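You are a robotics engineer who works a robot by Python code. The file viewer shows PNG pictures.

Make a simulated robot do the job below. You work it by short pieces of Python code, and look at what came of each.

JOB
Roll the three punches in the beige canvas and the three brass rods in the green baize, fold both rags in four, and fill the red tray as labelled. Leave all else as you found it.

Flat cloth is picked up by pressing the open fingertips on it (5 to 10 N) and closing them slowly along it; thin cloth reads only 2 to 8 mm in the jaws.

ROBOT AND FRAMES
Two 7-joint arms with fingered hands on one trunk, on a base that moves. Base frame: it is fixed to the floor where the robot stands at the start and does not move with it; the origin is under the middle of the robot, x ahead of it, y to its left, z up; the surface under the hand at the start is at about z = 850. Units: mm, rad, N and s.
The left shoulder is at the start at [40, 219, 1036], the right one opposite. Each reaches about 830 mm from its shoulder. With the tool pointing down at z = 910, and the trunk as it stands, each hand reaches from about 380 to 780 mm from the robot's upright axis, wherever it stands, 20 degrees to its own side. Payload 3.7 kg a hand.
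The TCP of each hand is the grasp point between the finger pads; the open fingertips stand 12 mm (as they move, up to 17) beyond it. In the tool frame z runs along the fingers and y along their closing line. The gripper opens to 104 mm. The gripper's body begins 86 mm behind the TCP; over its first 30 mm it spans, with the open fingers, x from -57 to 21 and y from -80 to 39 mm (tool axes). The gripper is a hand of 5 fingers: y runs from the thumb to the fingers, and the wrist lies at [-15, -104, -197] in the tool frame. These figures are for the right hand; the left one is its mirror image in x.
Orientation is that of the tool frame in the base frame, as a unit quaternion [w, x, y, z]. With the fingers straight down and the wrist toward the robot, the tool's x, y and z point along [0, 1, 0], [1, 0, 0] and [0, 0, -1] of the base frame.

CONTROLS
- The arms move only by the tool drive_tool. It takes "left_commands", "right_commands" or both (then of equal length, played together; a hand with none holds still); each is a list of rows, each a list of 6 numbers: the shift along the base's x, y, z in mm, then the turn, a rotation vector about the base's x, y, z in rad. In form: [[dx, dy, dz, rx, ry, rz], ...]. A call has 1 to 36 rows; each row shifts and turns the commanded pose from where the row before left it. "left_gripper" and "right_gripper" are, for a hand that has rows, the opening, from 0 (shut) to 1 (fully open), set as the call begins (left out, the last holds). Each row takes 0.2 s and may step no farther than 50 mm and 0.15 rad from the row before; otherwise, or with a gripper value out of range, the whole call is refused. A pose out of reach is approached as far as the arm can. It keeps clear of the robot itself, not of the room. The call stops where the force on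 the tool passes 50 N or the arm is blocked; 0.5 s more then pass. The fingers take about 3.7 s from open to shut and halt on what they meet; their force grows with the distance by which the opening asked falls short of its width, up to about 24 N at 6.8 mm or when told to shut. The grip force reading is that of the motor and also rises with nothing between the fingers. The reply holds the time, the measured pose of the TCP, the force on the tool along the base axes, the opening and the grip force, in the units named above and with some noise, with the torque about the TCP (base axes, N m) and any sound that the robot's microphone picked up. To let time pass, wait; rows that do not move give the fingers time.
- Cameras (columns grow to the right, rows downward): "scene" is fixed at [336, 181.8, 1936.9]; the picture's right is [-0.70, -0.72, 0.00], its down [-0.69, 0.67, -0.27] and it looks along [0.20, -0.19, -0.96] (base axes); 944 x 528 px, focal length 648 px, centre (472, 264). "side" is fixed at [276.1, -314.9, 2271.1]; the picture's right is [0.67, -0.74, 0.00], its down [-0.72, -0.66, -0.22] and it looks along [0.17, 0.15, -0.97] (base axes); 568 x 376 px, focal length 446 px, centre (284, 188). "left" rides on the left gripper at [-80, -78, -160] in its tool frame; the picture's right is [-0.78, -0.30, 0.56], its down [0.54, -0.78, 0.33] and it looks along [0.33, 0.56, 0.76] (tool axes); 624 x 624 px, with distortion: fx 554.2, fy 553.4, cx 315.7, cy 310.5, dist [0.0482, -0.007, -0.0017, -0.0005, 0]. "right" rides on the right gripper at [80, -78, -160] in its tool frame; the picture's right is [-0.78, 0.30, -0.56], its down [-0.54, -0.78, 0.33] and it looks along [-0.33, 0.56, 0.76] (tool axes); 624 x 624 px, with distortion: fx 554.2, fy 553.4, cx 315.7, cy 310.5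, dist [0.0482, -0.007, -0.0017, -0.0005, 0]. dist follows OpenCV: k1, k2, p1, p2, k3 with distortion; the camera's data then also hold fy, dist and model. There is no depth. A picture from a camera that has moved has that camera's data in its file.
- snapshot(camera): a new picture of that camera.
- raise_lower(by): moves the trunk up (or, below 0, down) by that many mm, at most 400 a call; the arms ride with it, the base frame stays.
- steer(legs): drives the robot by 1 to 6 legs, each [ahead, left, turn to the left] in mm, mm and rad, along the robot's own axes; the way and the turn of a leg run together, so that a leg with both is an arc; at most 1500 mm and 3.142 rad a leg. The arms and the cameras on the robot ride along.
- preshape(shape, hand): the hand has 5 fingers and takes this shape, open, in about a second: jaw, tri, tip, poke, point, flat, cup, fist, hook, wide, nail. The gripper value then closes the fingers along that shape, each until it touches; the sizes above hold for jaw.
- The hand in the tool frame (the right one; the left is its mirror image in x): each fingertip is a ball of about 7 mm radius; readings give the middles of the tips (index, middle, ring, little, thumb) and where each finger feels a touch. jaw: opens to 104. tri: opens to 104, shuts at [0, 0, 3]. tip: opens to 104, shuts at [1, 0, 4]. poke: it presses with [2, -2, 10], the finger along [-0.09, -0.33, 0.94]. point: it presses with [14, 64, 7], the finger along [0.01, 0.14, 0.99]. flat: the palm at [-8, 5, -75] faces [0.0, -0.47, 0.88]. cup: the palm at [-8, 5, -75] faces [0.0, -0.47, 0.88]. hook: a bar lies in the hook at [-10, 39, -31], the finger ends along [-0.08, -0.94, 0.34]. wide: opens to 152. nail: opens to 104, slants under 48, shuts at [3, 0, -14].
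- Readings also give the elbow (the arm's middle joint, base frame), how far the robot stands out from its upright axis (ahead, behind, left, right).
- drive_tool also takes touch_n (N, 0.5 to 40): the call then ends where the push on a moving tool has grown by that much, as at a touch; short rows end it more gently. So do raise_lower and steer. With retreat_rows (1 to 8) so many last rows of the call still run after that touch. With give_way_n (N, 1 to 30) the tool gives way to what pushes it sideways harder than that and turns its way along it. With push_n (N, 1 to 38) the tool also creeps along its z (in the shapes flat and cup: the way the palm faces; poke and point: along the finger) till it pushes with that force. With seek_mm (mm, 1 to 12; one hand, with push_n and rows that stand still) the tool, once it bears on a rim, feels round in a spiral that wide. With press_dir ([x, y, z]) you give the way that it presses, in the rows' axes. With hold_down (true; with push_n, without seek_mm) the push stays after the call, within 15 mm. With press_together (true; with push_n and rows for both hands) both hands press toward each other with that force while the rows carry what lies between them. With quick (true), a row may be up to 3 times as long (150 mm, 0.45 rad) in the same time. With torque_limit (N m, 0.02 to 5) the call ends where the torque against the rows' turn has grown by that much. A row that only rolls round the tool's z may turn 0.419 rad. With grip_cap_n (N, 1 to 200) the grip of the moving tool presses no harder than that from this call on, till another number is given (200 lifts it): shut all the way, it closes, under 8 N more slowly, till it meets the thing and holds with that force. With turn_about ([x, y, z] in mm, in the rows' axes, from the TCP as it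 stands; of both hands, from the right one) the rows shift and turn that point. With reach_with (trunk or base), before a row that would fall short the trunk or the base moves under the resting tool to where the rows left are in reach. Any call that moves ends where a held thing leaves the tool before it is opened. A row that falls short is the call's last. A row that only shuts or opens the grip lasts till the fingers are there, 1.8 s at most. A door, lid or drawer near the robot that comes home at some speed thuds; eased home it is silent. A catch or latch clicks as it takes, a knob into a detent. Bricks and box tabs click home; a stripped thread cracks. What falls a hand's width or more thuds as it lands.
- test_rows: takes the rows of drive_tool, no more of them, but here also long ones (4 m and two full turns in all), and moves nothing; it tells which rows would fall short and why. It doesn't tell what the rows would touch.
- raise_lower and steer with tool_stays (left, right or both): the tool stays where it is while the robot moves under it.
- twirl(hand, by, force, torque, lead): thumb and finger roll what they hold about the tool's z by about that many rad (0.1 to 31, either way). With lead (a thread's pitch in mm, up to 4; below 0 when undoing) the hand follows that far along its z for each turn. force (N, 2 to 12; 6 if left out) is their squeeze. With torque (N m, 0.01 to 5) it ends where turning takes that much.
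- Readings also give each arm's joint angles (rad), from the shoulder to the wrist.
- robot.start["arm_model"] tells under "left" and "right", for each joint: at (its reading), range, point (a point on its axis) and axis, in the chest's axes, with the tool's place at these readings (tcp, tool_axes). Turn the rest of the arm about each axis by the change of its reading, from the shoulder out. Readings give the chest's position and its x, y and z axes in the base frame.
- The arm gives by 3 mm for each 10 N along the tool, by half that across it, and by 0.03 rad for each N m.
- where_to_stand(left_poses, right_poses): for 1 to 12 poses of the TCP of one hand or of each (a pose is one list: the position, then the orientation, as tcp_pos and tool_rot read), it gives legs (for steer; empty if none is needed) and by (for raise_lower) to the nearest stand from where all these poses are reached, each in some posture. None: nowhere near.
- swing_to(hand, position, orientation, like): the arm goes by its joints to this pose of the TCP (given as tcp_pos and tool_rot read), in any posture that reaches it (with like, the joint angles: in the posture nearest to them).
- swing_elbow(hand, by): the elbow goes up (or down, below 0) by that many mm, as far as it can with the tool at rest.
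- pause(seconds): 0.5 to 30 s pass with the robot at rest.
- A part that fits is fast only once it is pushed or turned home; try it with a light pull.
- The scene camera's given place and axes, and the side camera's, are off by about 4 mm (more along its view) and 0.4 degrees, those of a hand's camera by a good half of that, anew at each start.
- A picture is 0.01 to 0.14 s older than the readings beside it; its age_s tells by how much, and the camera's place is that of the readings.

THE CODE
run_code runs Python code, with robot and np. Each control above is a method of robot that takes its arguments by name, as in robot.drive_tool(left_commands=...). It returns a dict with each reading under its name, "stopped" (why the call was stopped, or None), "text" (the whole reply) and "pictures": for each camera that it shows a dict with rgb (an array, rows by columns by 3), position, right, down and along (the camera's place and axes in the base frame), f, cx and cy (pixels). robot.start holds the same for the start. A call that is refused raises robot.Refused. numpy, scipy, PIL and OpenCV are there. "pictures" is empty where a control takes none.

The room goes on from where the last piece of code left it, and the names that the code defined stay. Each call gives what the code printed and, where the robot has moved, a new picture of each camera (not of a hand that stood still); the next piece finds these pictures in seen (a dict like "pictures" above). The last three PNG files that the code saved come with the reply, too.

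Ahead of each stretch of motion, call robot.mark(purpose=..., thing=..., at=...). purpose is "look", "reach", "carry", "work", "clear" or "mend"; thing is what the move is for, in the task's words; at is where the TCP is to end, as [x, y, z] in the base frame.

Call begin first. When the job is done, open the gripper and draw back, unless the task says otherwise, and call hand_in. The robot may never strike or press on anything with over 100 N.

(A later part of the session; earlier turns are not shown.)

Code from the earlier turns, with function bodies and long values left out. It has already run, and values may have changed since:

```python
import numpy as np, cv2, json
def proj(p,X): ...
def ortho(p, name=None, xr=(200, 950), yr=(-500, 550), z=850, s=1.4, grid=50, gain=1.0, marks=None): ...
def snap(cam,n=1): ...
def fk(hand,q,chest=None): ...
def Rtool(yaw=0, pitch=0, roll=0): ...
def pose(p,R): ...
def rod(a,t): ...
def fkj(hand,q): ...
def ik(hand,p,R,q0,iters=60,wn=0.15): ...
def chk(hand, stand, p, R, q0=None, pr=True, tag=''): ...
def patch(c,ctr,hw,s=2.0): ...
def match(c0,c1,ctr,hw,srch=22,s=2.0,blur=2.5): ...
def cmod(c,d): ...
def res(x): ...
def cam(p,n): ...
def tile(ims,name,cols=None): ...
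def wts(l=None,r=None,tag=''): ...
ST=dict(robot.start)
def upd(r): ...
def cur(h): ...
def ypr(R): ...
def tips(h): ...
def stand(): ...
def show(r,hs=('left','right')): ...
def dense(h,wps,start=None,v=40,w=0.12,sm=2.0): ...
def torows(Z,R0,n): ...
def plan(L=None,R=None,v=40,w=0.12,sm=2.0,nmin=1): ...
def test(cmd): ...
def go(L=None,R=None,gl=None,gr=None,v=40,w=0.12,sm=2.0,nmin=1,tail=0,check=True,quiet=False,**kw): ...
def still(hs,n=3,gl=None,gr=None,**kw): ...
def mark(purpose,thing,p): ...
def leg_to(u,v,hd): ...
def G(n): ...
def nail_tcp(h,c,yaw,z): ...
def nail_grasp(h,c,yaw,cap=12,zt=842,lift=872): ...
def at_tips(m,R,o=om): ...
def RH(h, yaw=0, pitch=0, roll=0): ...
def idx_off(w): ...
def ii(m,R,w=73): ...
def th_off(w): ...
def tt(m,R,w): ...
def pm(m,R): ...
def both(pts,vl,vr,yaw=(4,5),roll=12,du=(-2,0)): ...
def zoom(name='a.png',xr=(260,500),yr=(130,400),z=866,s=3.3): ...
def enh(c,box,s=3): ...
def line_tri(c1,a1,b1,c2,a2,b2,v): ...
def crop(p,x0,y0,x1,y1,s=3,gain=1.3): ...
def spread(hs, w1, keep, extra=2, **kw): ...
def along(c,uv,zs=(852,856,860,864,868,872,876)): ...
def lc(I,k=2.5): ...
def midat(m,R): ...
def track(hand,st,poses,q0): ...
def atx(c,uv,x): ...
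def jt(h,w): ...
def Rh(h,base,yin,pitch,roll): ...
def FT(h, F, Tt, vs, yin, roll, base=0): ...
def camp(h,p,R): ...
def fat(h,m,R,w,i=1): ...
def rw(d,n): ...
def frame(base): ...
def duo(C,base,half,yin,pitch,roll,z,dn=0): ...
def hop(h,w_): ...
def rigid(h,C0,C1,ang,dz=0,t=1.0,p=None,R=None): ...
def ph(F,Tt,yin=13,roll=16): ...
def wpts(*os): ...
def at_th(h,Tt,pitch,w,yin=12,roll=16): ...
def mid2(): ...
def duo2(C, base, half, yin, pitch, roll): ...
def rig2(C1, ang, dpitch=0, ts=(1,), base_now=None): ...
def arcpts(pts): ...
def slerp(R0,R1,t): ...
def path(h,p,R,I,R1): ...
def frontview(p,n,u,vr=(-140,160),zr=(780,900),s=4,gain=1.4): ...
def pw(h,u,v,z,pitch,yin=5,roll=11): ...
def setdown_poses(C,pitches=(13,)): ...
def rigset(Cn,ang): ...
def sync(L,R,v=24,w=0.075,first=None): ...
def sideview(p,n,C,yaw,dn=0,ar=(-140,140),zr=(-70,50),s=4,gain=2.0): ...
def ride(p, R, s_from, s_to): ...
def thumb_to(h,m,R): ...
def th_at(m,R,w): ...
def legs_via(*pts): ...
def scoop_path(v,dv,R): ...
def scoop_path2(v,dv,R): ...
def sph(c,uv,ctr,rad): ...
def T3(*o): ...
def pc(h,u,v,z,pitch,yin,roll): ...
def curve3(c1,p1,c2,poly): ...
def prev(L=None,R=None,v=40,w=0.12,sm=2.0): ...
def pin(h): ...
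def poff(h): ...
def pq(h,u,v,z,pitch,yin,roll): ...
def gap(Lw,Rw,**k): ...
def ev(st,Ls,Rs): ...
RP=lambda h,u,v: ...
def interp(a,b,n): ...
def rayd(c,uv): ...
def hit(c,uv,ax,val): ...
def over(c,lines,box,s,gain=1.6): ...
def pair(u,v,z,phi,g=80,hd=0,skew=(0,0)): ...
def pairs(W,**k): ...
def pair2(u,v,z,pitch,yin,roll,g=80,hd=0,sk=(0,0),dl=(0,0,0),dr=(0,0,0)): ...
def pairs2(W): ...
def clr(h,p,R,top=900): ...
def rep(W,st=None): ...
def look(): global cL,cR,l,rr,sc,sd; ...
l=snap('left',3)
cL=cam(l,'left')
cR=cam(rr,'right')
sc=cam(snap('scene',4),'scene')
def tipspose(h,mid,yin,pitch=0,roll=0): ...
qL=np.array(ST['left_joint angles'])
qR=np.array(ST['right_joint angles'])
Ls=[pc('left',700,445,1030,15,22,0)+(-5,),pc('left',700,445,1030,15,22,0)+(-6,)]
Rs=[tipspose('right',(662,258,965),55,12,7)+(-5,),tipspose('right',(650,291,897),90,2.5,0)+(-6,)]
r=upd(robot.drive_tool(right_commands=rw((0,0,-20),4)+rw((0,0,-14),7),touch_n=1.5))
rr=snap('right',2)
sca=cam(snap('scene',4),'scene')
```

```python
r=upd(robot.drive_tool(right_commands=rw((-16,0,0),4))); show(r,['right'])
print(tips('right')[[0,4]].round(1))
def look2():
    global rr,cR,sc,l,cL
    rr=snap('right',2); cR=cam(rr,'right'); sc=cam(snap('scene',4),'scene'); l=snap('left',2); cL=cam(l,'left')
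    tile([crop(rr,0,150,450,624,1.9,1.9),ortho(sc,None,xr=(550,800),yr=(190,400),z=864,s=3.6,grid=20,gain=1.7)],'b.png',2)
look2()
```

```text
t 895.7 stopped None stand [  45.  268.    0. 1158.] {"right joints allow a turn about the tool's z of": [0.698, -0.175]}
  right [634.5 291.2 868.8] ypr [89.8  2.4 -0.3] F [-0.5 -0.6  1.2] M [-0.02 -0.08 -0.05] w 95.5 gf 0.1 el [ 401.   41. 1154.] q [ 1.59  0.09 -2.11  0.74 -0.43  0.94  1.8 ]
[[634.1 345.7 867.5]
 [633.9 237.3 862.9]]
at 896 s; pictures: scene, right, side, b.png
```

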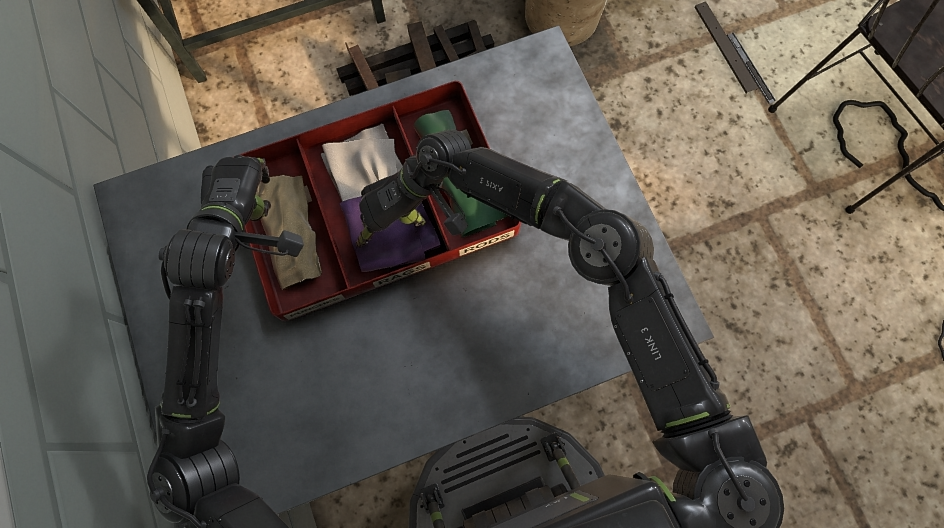

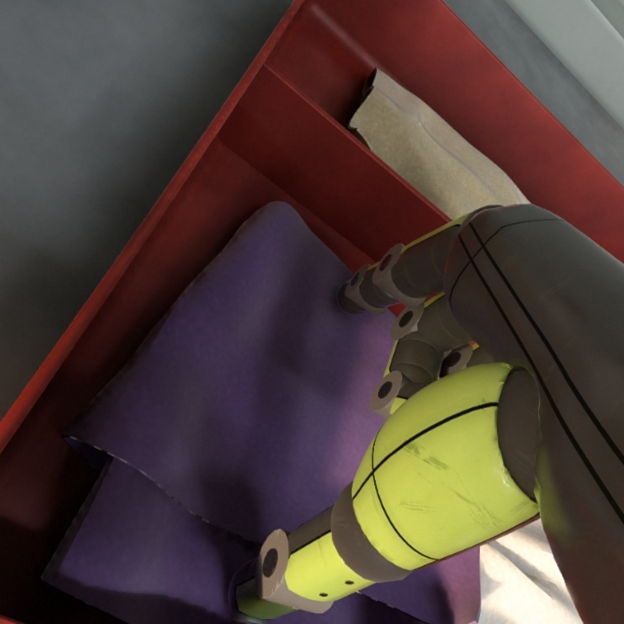

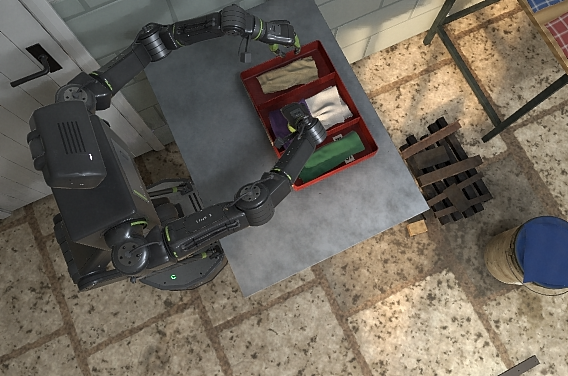

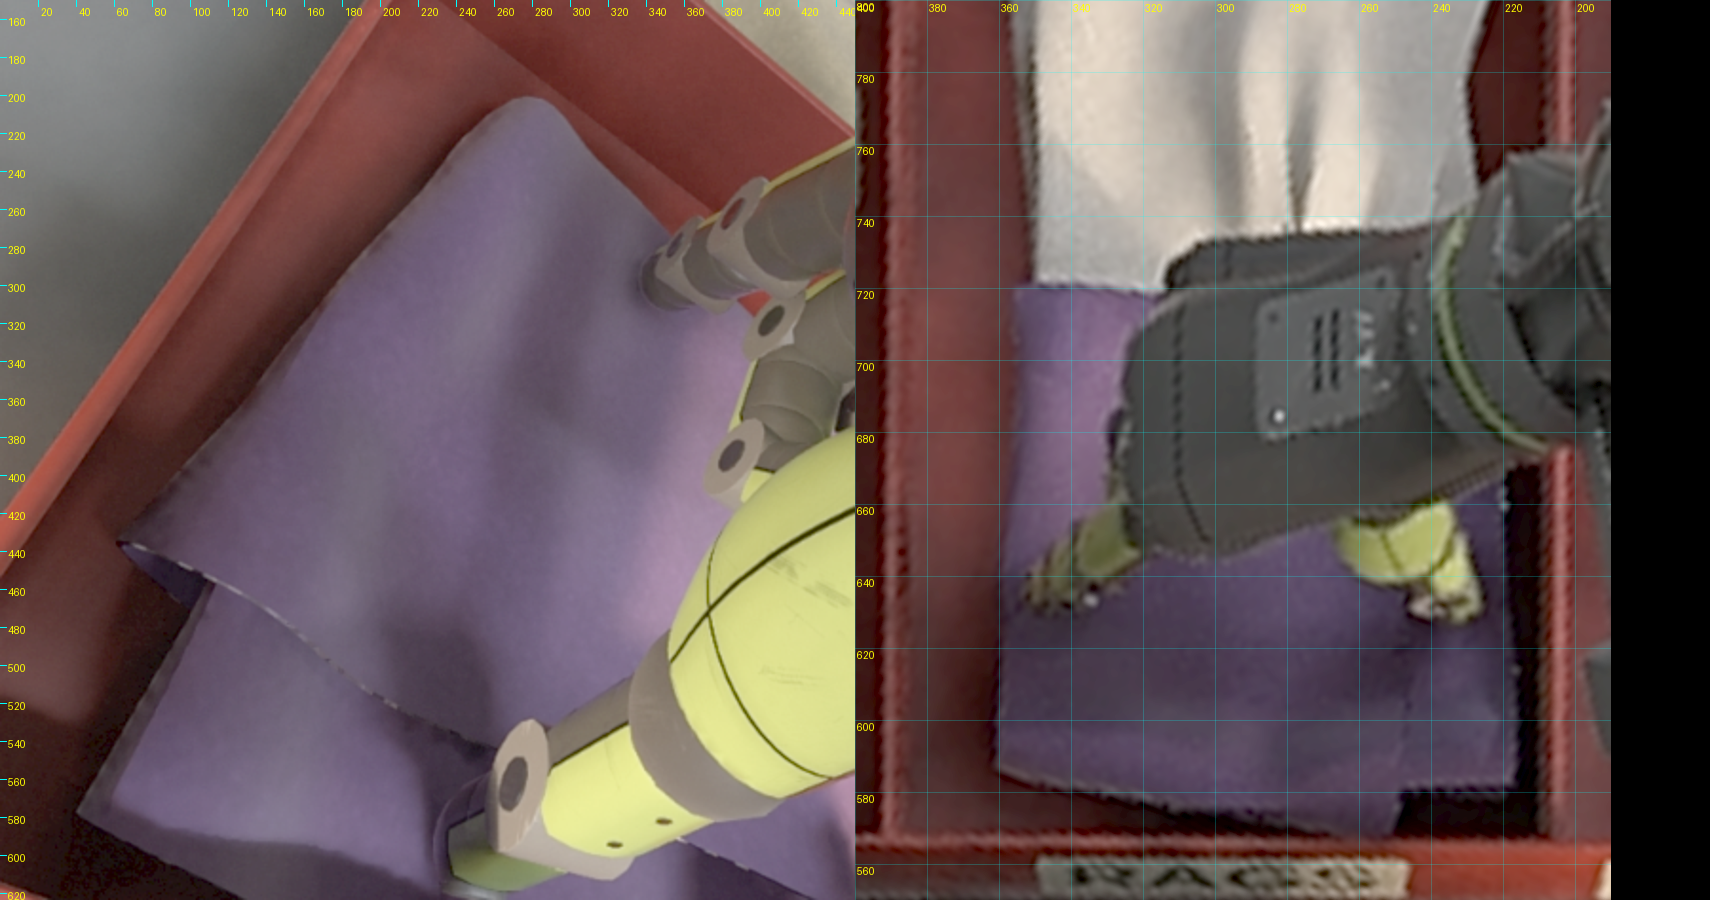

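```python
r=upd(robot.drive_tool(right_commands=rw((0,0,3),1)+rw((-16,0,0),4))); show(r,['right'])
print(tips('right')[[0,4]].round(1))
look2()
```

```text
t 897.0 stopped None stand [  45.  268.    0. 1158.] {"right joints allow a turn about the tool's z of": [0.698, -0.349]}
  right [618.8 291.5 871.5] ypr [89.9  2.4 -0.5] F [-0.4 -0.5  0.9] M [-0.01 -0.09 -0.04] w 95.5 gf 0.0 el [ 400.   24. 1167.] q [ 1.63  0.14 -2.12  0.89 -0.45  0.86  1.84]
[[618.3 346.  870.2]
 [618.3 237.6 865.6]]
at 897 s; pictures: scene, right, side, b.png
```

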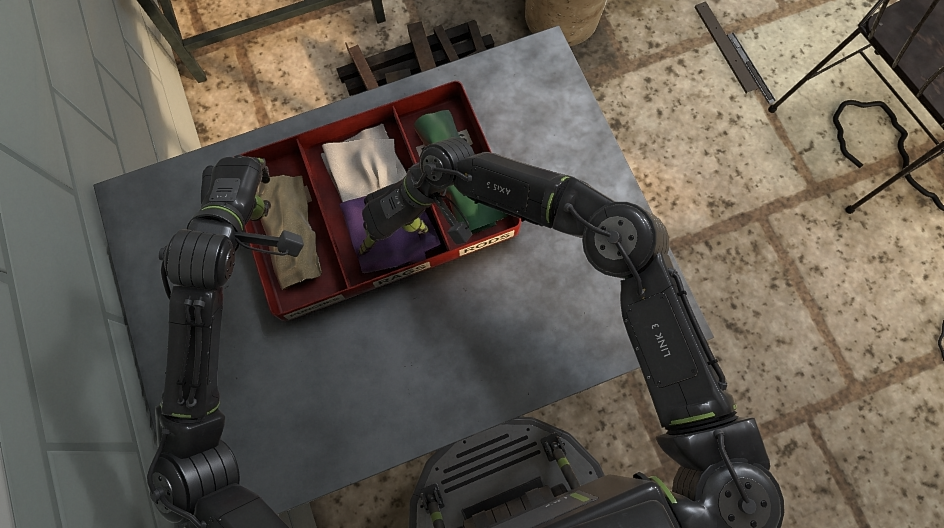

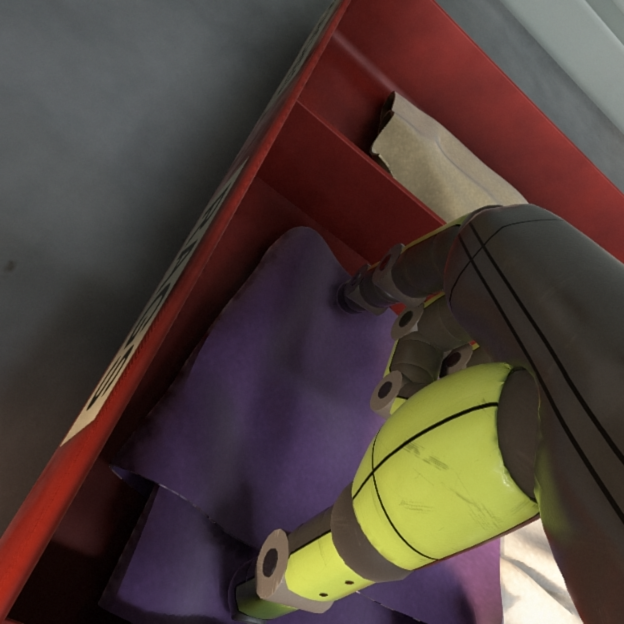

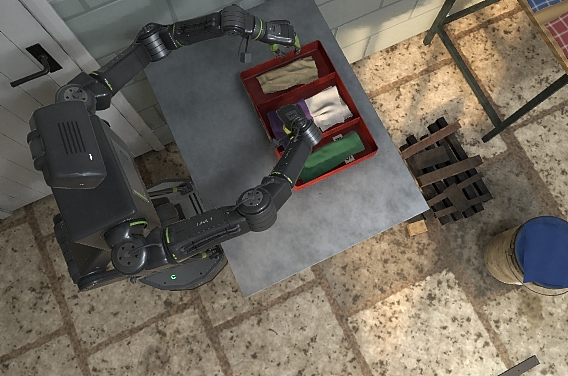

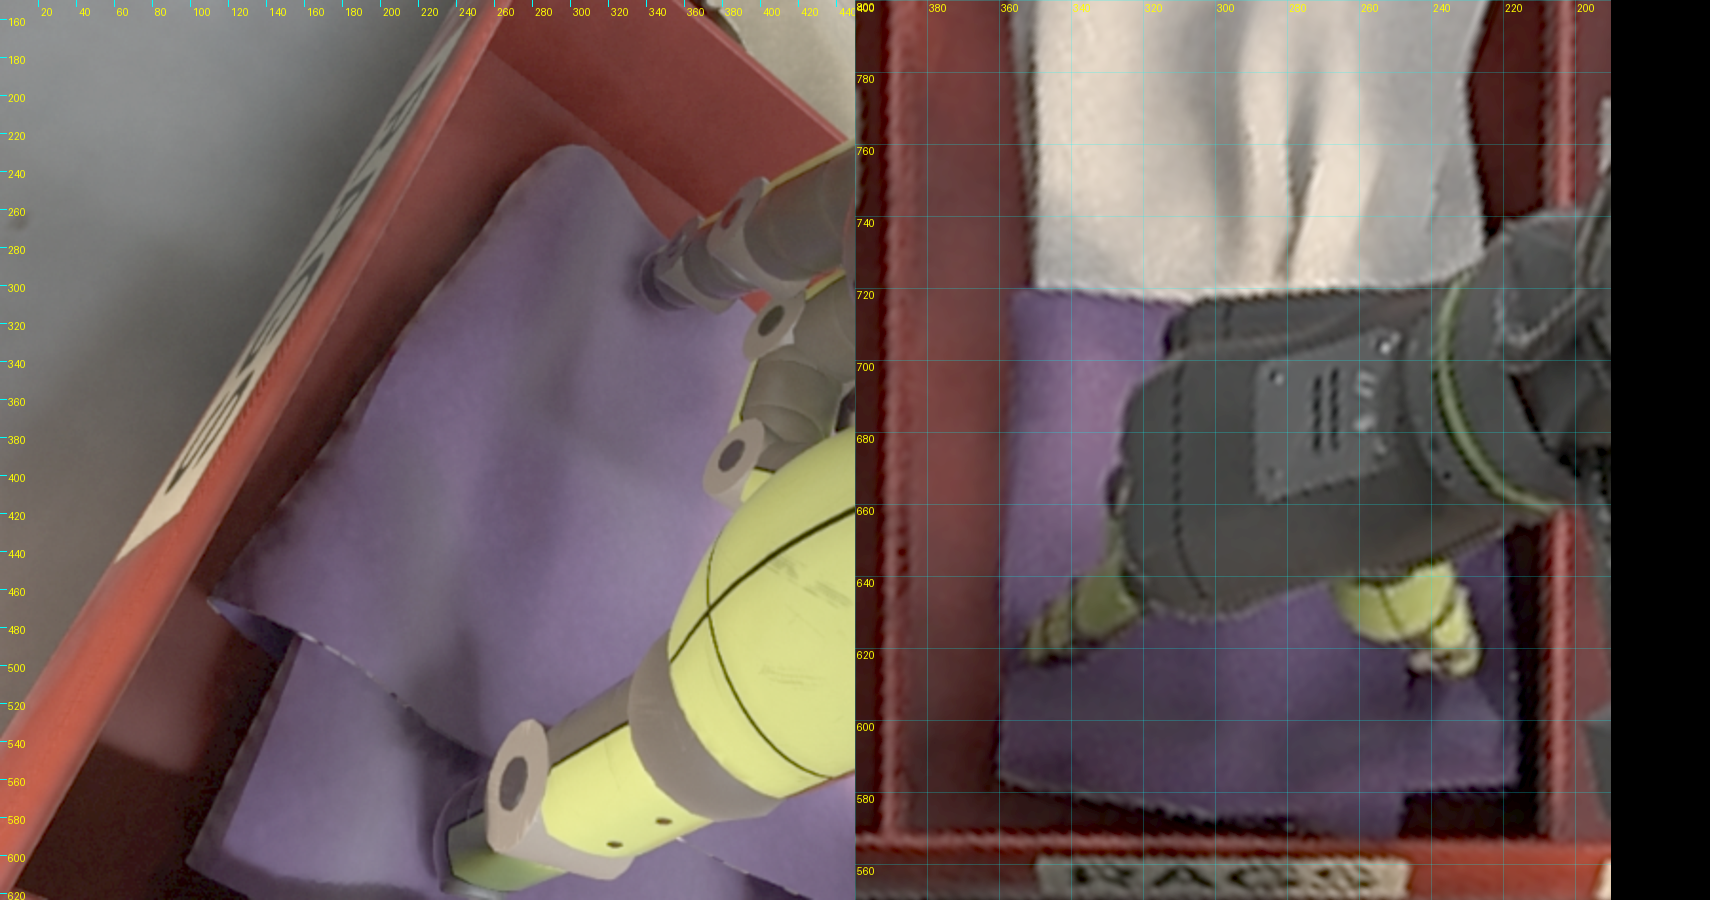

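```python
mark('mend','purple rag',(697,350,865))
Rs=[tipspose('right',(622,293,900),90,1,0)+(-3,),tipspose('right',(680,338,905),90,-5,0)+(-6,),tipspose('right',(697,349,884),90,-7,0)+(-3,)]
prev(None,Rs)
r=go(None,Rs,gr=26/104)
print(tips('right').round(1))
rr=snap('right',2); cR=cam(rr,'right'); sc=cam(snap('scene',4),'scene'); l=snap('left',2); cL=cam(l,'left')
tile([crop(rr,0,150,450,624,1.9,1.9),ortho(sc,None,xr=(550,800),yr=(190,400),z=864,s=3.6,grid=20,gain=1.7)],'b.png',2)
crop(l,420,250,624,560,3,1.5).save('a.png')
```

```text
right err 52.1 margin 0.02 elbows [[402, 10, 1131], [401, 12, 1126], [401, 93, 1127], [384, 161, 1133], [381, 166, 1124]]
cam dist [250, 244, 231, 214, 197, 182, 172, 173, 174] tcp dist [237, 231, 218, 203, 189, 175, 167, 172, 175]
Traceback (most recent call last):
  File "code350", line 4, in <module>
    r=go(None,Rs,gr=26/104)
  File "code11", line 53, in go
    if 'short' in t: raise RuntimeError(t)
                     ^^^^^^^^^^^^^^^^^^^^^
RuntimeError: right hand would fall short: row 8, 9, 10, 11, 12, 13 (row 8: the arm is stretched; short by 9.0 mm and 0.017 rad; no clear posture reaches the last pose from here; it does with the base 200.0 mm ahead and 0.0 to the left; with reach_with the robot looks for a place from which the rows are in reach)
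right fingertips at the last pose, as now bent (base frame): [[797.0, 110.0, 875.0], [786.0, 58.0, 933.0], [800.0, 50.0, 941.0], [811.0, 46.0, 947.0], [756.0, 9.0, 890.0]]
at 897 s; pictures: scene, side
```

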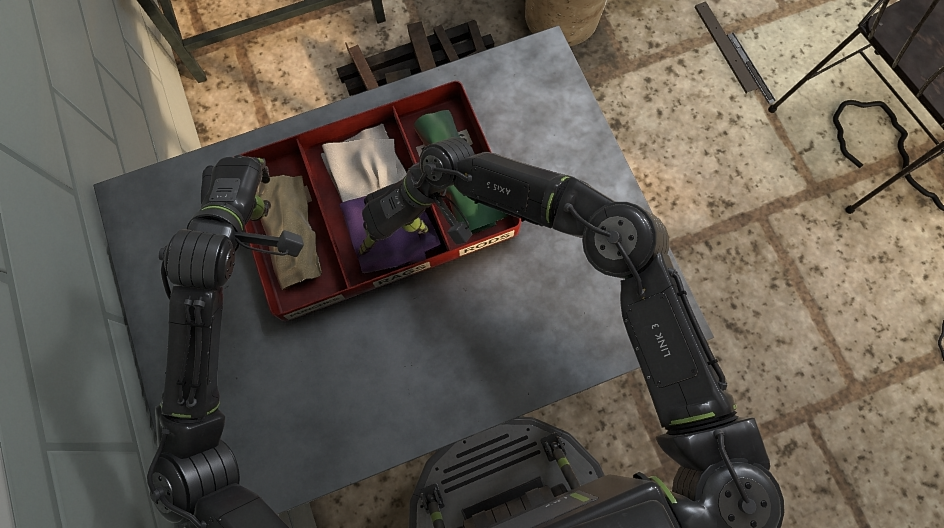

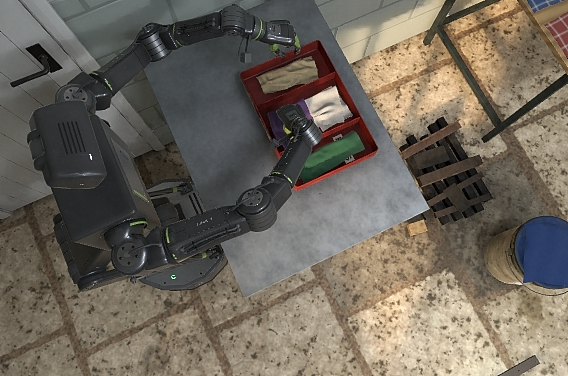

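```python
Rs=[tipspose('right',(622,293,900),90,1,-3)+(-3,),tipspose('right',(678,336,905),88,-5,-19)+(-6,),tipspose('right',(697,349,884),87,-7,-22)+(-3,)]
print(Rs[-1][1].round(2))
prev(None,Rs)
r=go(None,Rs,gr=26/104)
print(tips('right').round(1))
rr=snap('right',2); cR=cam(rr,'right'); sc=cam(snap('scene',4),'scene'); l=snap('left',2); cL=cam(l,'left')
tile([crop(rr,0,150,450,624,1.9,1.9),ortho(sc,None,xr=(550,800),yr=(190,400),z=864,s=3.6,grid=20,gain=1.7)],'b.png',2)
crop(l,420,250,624,560,3,1.5).save('a.png')
```

```text
[[-0.93  0.05  0.37]
 [ 0.    0.99 -0.13]
 [-0.37 -0.12 -0.92]]
right err 0.0 margin 0.32 elbows [[402, 10, 1131], [400, 2, 1127], [403, 27, 1129], [403, 63, 1124], [398, 96, 1112]]
cam dist [250, 245, 234, 220, 208, 197, 190, 192, 195] tcp dist [237, 231, 218, 204, 190, 177, 169, 172, 175]
t 900.3 stopped None stand [  45.  268.    0. 1158.] {'right_touch': [[3.0, 36.4, -16.4], None, None, None, None], "right joints allow a turn about the tool's z of": [0.349, 0.0]}
  right [696.7 348.4 886.6] ypr [ 87.2  -6.9 -21.6] F [-1.7 -3.3  2.8] M [ 0.12 -0.09  0.05] w 24.5 gf 0.0 el [ 396.  104. 1151.] q [ 1.57 -0.11 -2.    0.6  -0.93  0.75  2.  ]
[[699.4 366.3 880.5]
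 [688.  349.5 933.4]
 [700.  349.2 947.2]
 [707.7 348.5 956.9]
 [696.4 327.  887. ]]
at 900 s; pictures: scene, right, side, b.png, a.png
```

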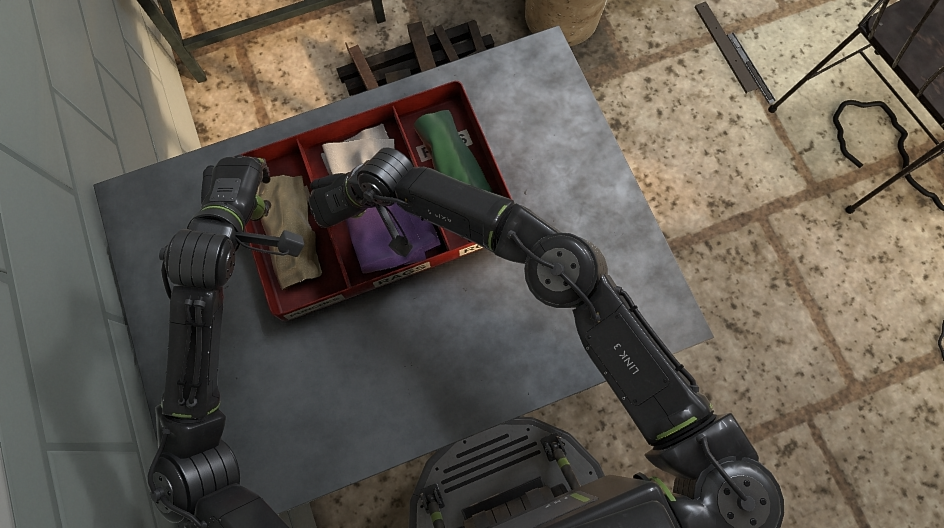

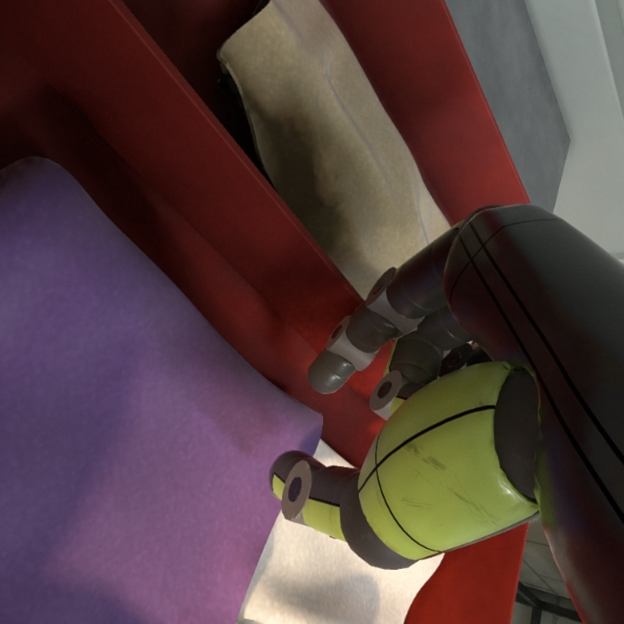

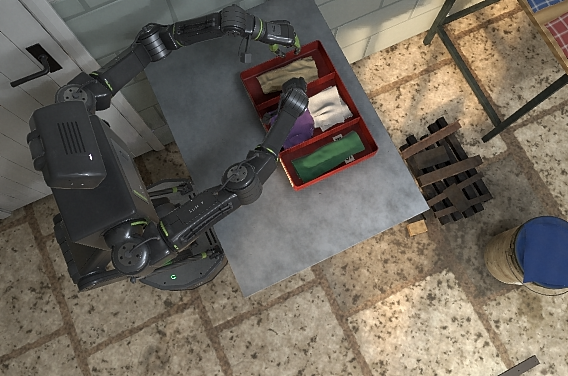

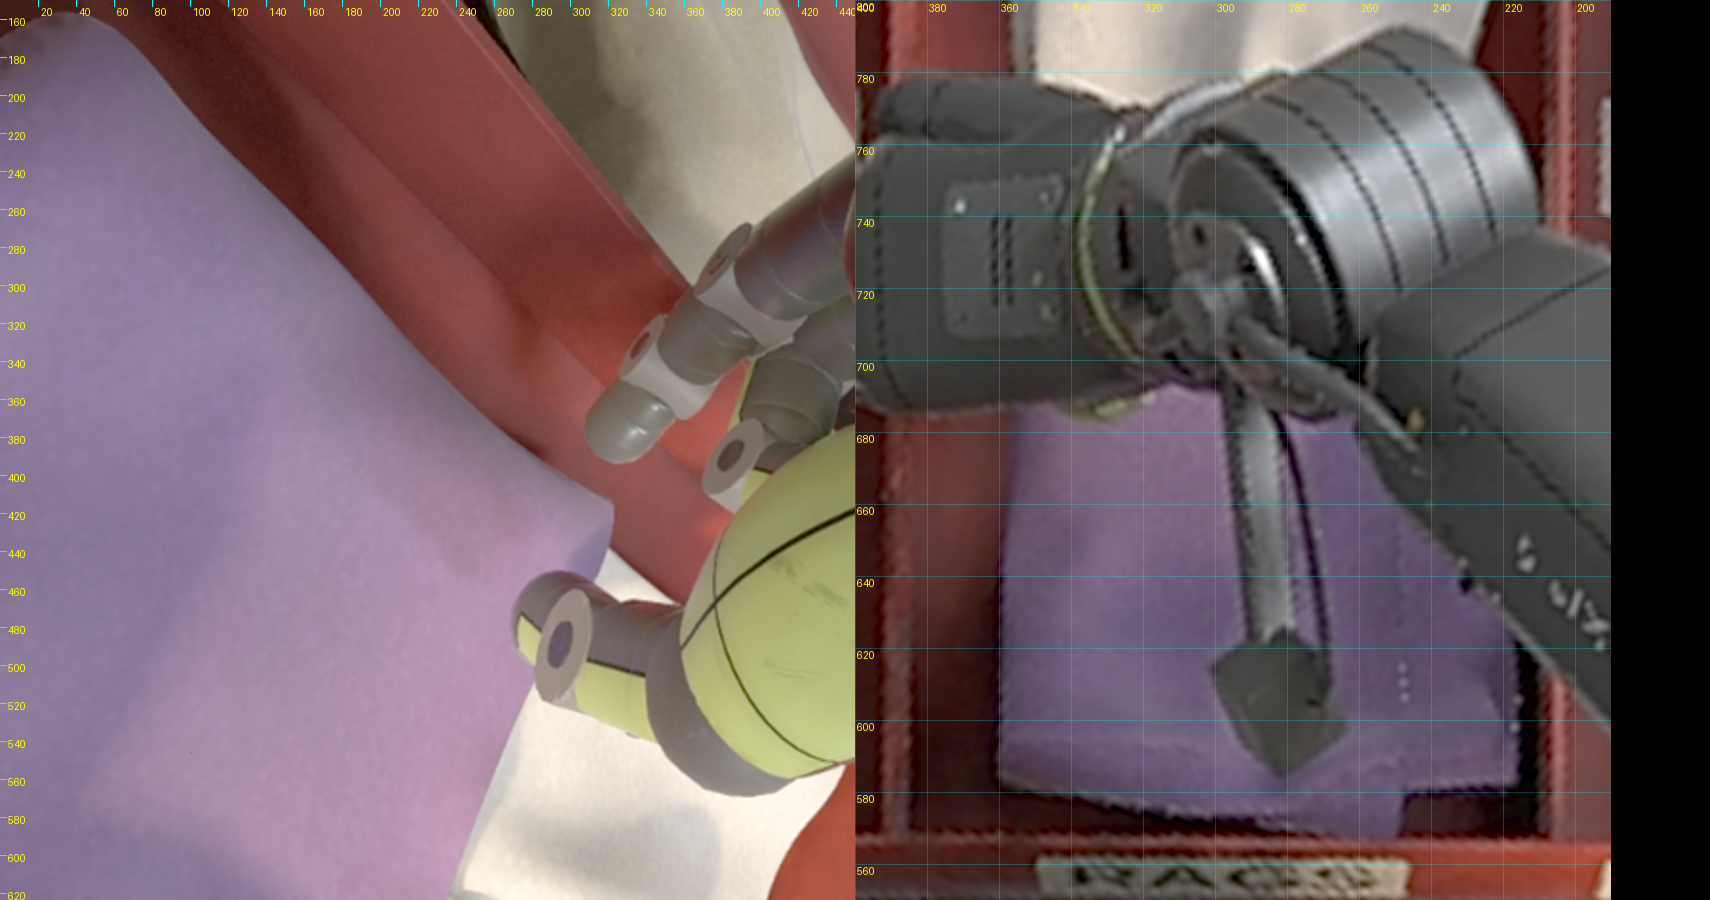

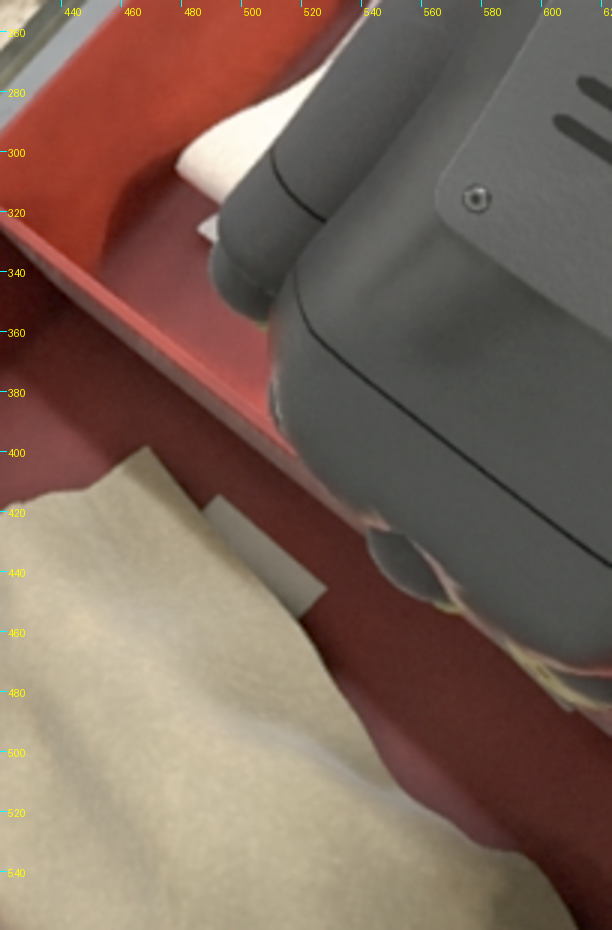

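```python
mark('mend','purple rag',(703,250,925))
p,R=cur('right')
Rs=[(p+[0,-14,14],R,-2),tipspose('right',(704,285,935),88,0,-14)+(-4,),tipspose('right',(712,243,925),88,3,-10)+(-3,)]
prev(None,Rs)
r=go(None,Rs)
print(tips('right').round(1))
rr=snap('right',3); cR=cam(rr,'right'); sc=cam(snap('scene',4),'scene'); l=snap('left',2); cL=cam(l,'left'); sd=cam(snap('side',4),'side')
tile([crop(rr,0,150,450,624,1.9,1.9),ortho(sc,None,xr=(540,860),yr=(60,540),z=864,s=2,grid=20,gain=1.7)],'b.png',2)
```

```text
right err 0.0 margin 0.31 elbows [[400, 98, 1129], [402, 80, 1122], [404, 58, 1127], [404, 49, 1129], [404, 57, 1129]]
cam dist [194, 194, 193, 198, 208, 222, 242, 264, 273] tcp dist [175, 174, 172, 173, 177, 186, 201, 220, 227]
t 903.9 stopped None stand [  45.  268.    0. 1158.] {"right joints allow a turn about the tool's z of": [0.698, 0.0]}
  right [710.9 243.3 926.5] ypr [ 88.    2.9 -10.4] F [-0.6 -0.4  0.8] M [-0.01 -0.09 -0.04] w 28.0 gf 0.2 el [ 401.   49. 1144.] q [ 1.53  0.07 -1.7   0.41 -0.82  1.12  1.71]
[[712.3 263.4 923.8]
 [711.1 236.  973.5]
 [725.4 233.5 984.6]
 [734.8 231.3 992.4]
 [710.4 222.2 923.1]]
at 904 s; pictures: scene, right, side, b.png
```

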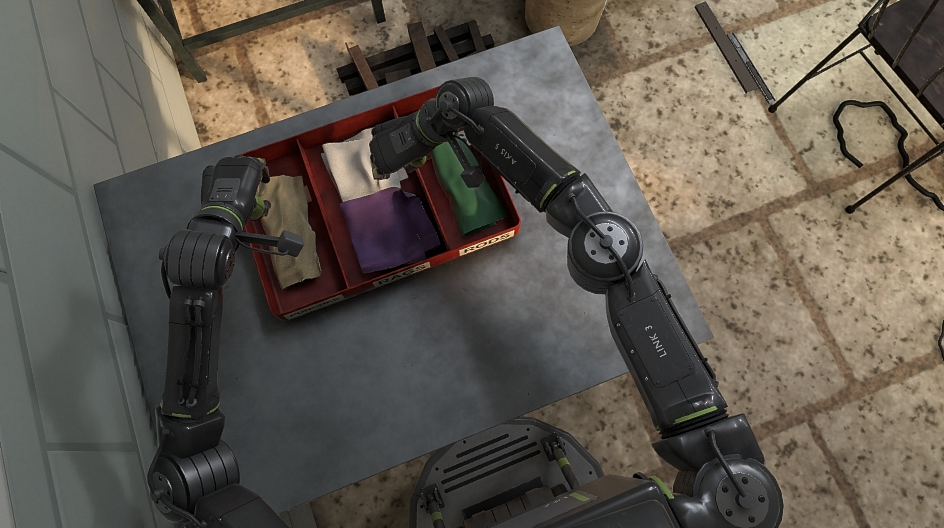

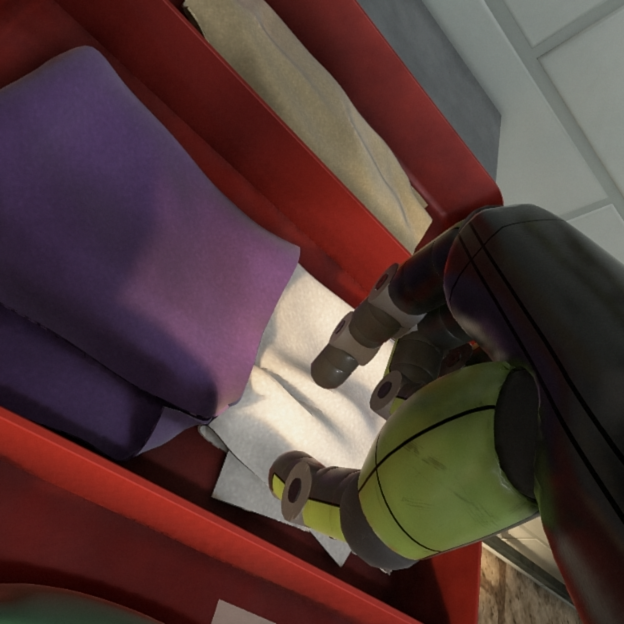

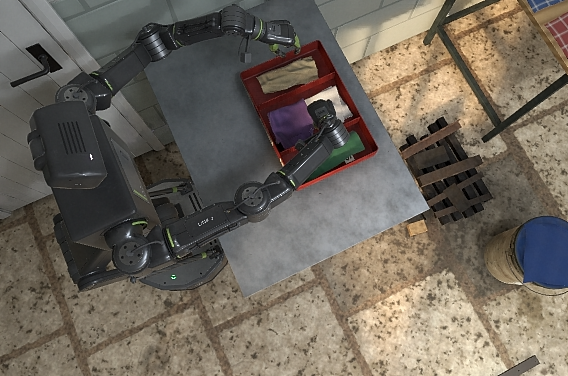

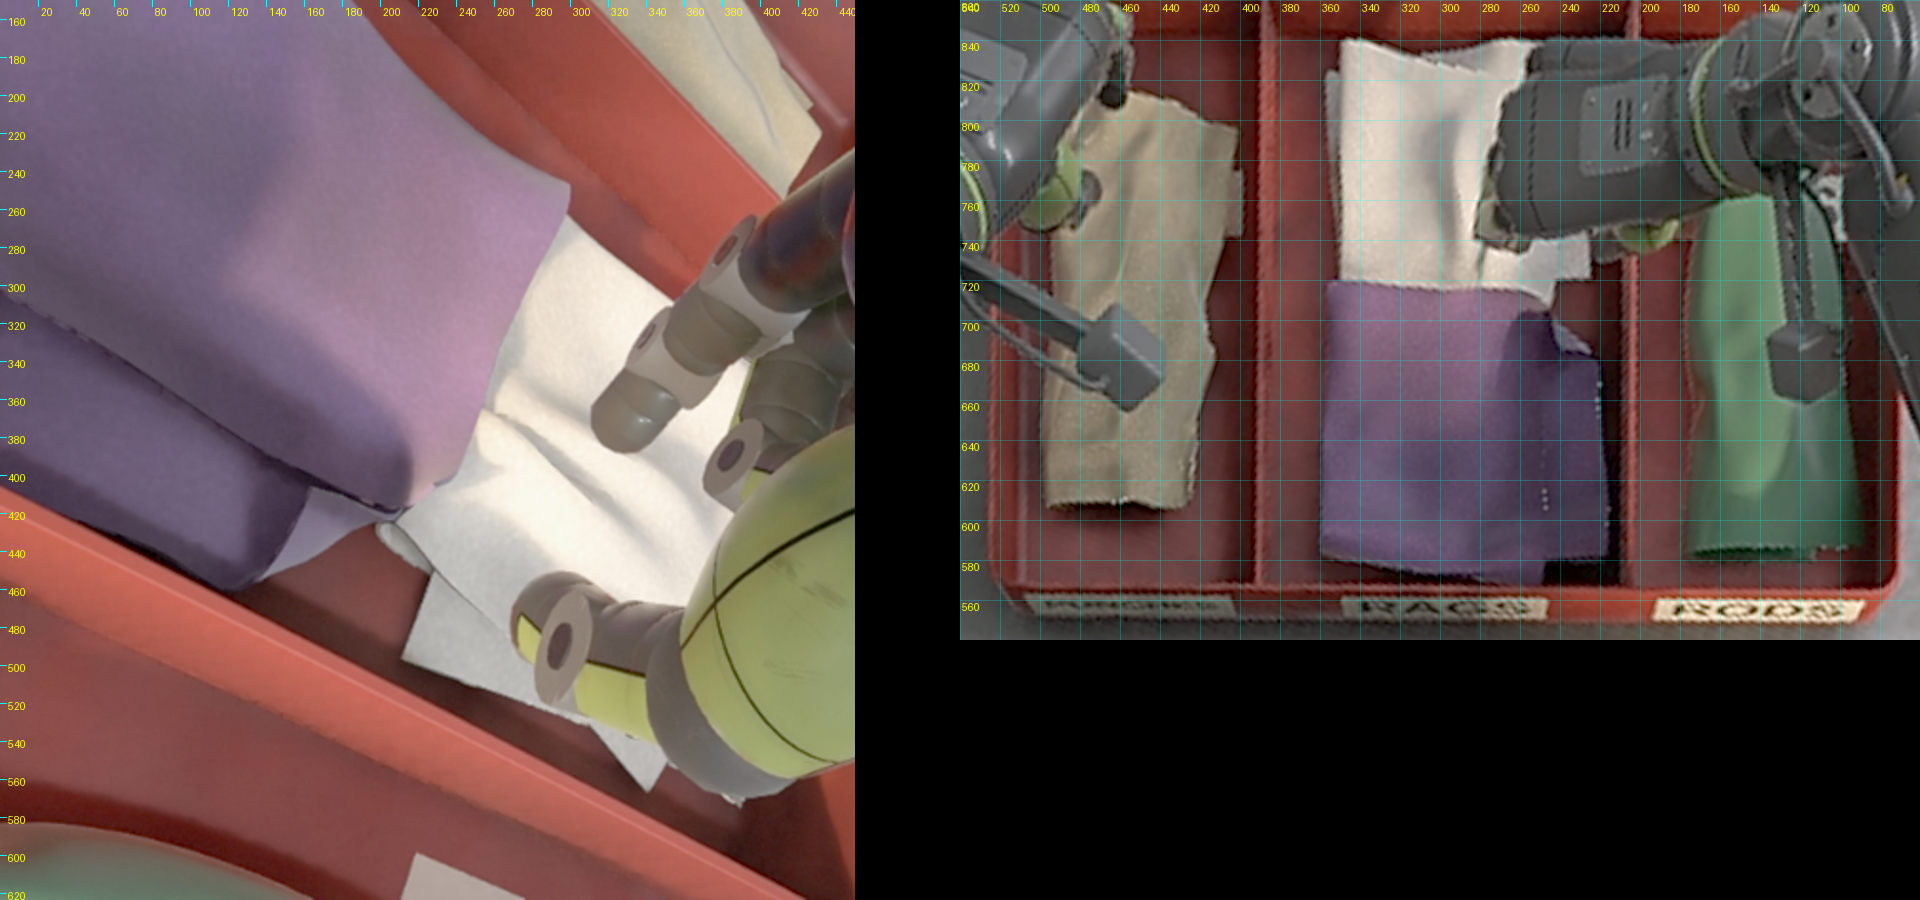

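```python
rr=snap('right',6); cR=cam(rr,'right'); sc=cam(snap('scene',8),'scene')
a=proj(sc,np.array([695,245,870.])); print(a)
tile([crop(rr,60,330,290,510,4.2,2.3),crop(sc,int(a[0])-28,int(a[1])-22,int(a[0])+28,int(a[1])+24,16,2.2)],'b.png',2)
for n,uv in [('L4c',(222,412)),('L4 c2',(240,400)),('wave crest',(162,405)),('wave low',(130,459)),('L3c',(200,424)),('white loop',(200,428)),('white low',(213,496))]:
    print(n,[hit(cR,uv,2,z).tolist() for z in (858,870,882)])
```

```text
[402.44419425 192.32002899]
L4c [[718.0, 259.5, 858.0], [711.2, 253.8, 870.0], [704.3, 248.1, 882.0]]
L4 c2 [[724.8, 269.3, 858.0], [717.5, 263.1, 870.0], [710.2, 256.8, 882.0]]
wave crest [[690.3, 248.1, 858.0], [685.0, 243.1, 870.0], [679.7, 238.1, 882.0]]
wave low [[687.5, 223.1, 858.0], [682.4, 219.6, 870.0], [677.3, 216.0, 882.0]]
L3c [[710.0, 249.4, 858.0], [703.5, 244.3, 870.0], [697.1, 239.2, 882.0]]
white loop [[710.7, 247.8, 858.0], [704.2, 242.8, 870.0], [697.8, 237.8, 882.0]]
white low [[728.5, 225.1, 858.0], [721.0, 221.4, 870.0], [713.5, 217.7, 882.0]]
at 904 s; pictures: b.png
```

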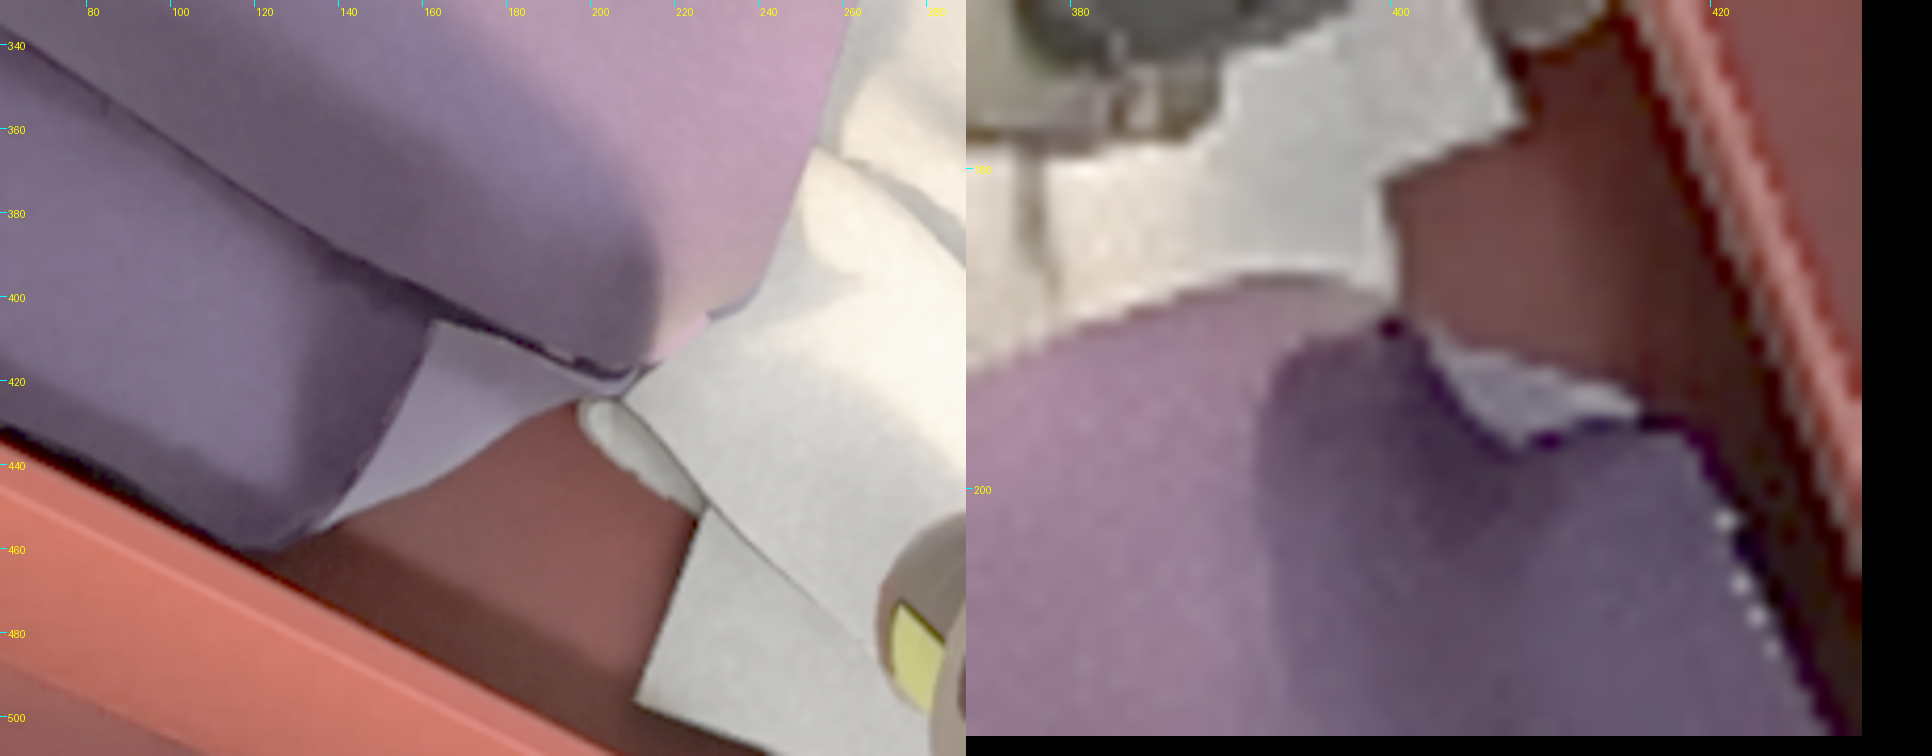

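```python
mark('mend','purple rag',(692,297,864))
Rs=[tipspose('right',(694,288,905),89,2,-12)+(-4,),tipspose('right',(692,298,880),90,2,-13)+(-3,)]
prev(None,Rs)
r=go(None,Rs,quiet=True)
r=upd(robot.drive_tool(right_commands=rw((0,0,-24),10),touch_n=3)); show(r,['right'])
print(tips('right')[[0,4]].round(1))
look2()
```

```text
right err 0.0 margin 0.38 elbows [[405, 49, 1137], [404, 45, 1128], [403, 46, 1119], [401, 52, 1108], [400, 57, 1101]]
cam dist [273, 270, 262, 253, 245, 242, 244, 247, 248] tcp dist [227, 224, 218, 210, 204, 202, 205, 209, 210]
t 909.0 stopped stopped in row 8 (right hand): the force on the tool changed by as much as was asked; the commanded pose now lies on the row's line, as far along as the tool got stand [  45.  268.    0. 1158.] {"right joints allow a turn about the tool's z of": [0.698, 0.0], 'stopped in row 8 (right hand)': "the force on the tool changed by as much as was asked; the commanded pose now lies on the row's line, as far along as the tool got"}
  right [691.9 298.  867.2] ypr [ 89.8   1.9 -12.6] F [-0.7  0.1  3.1] M [-0.09 -0.04 -0.03] w 27.3 gf 0.0 el [ 398.   65. 1115.] q [ 1.44  0.02 -1.73  0.51 -0.88  0.94  1.74]
[[692.9 318.  864.2]
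 [692.9 277.6 863.4]]
at 909 s; pictures: scene, right, side, b.png
```

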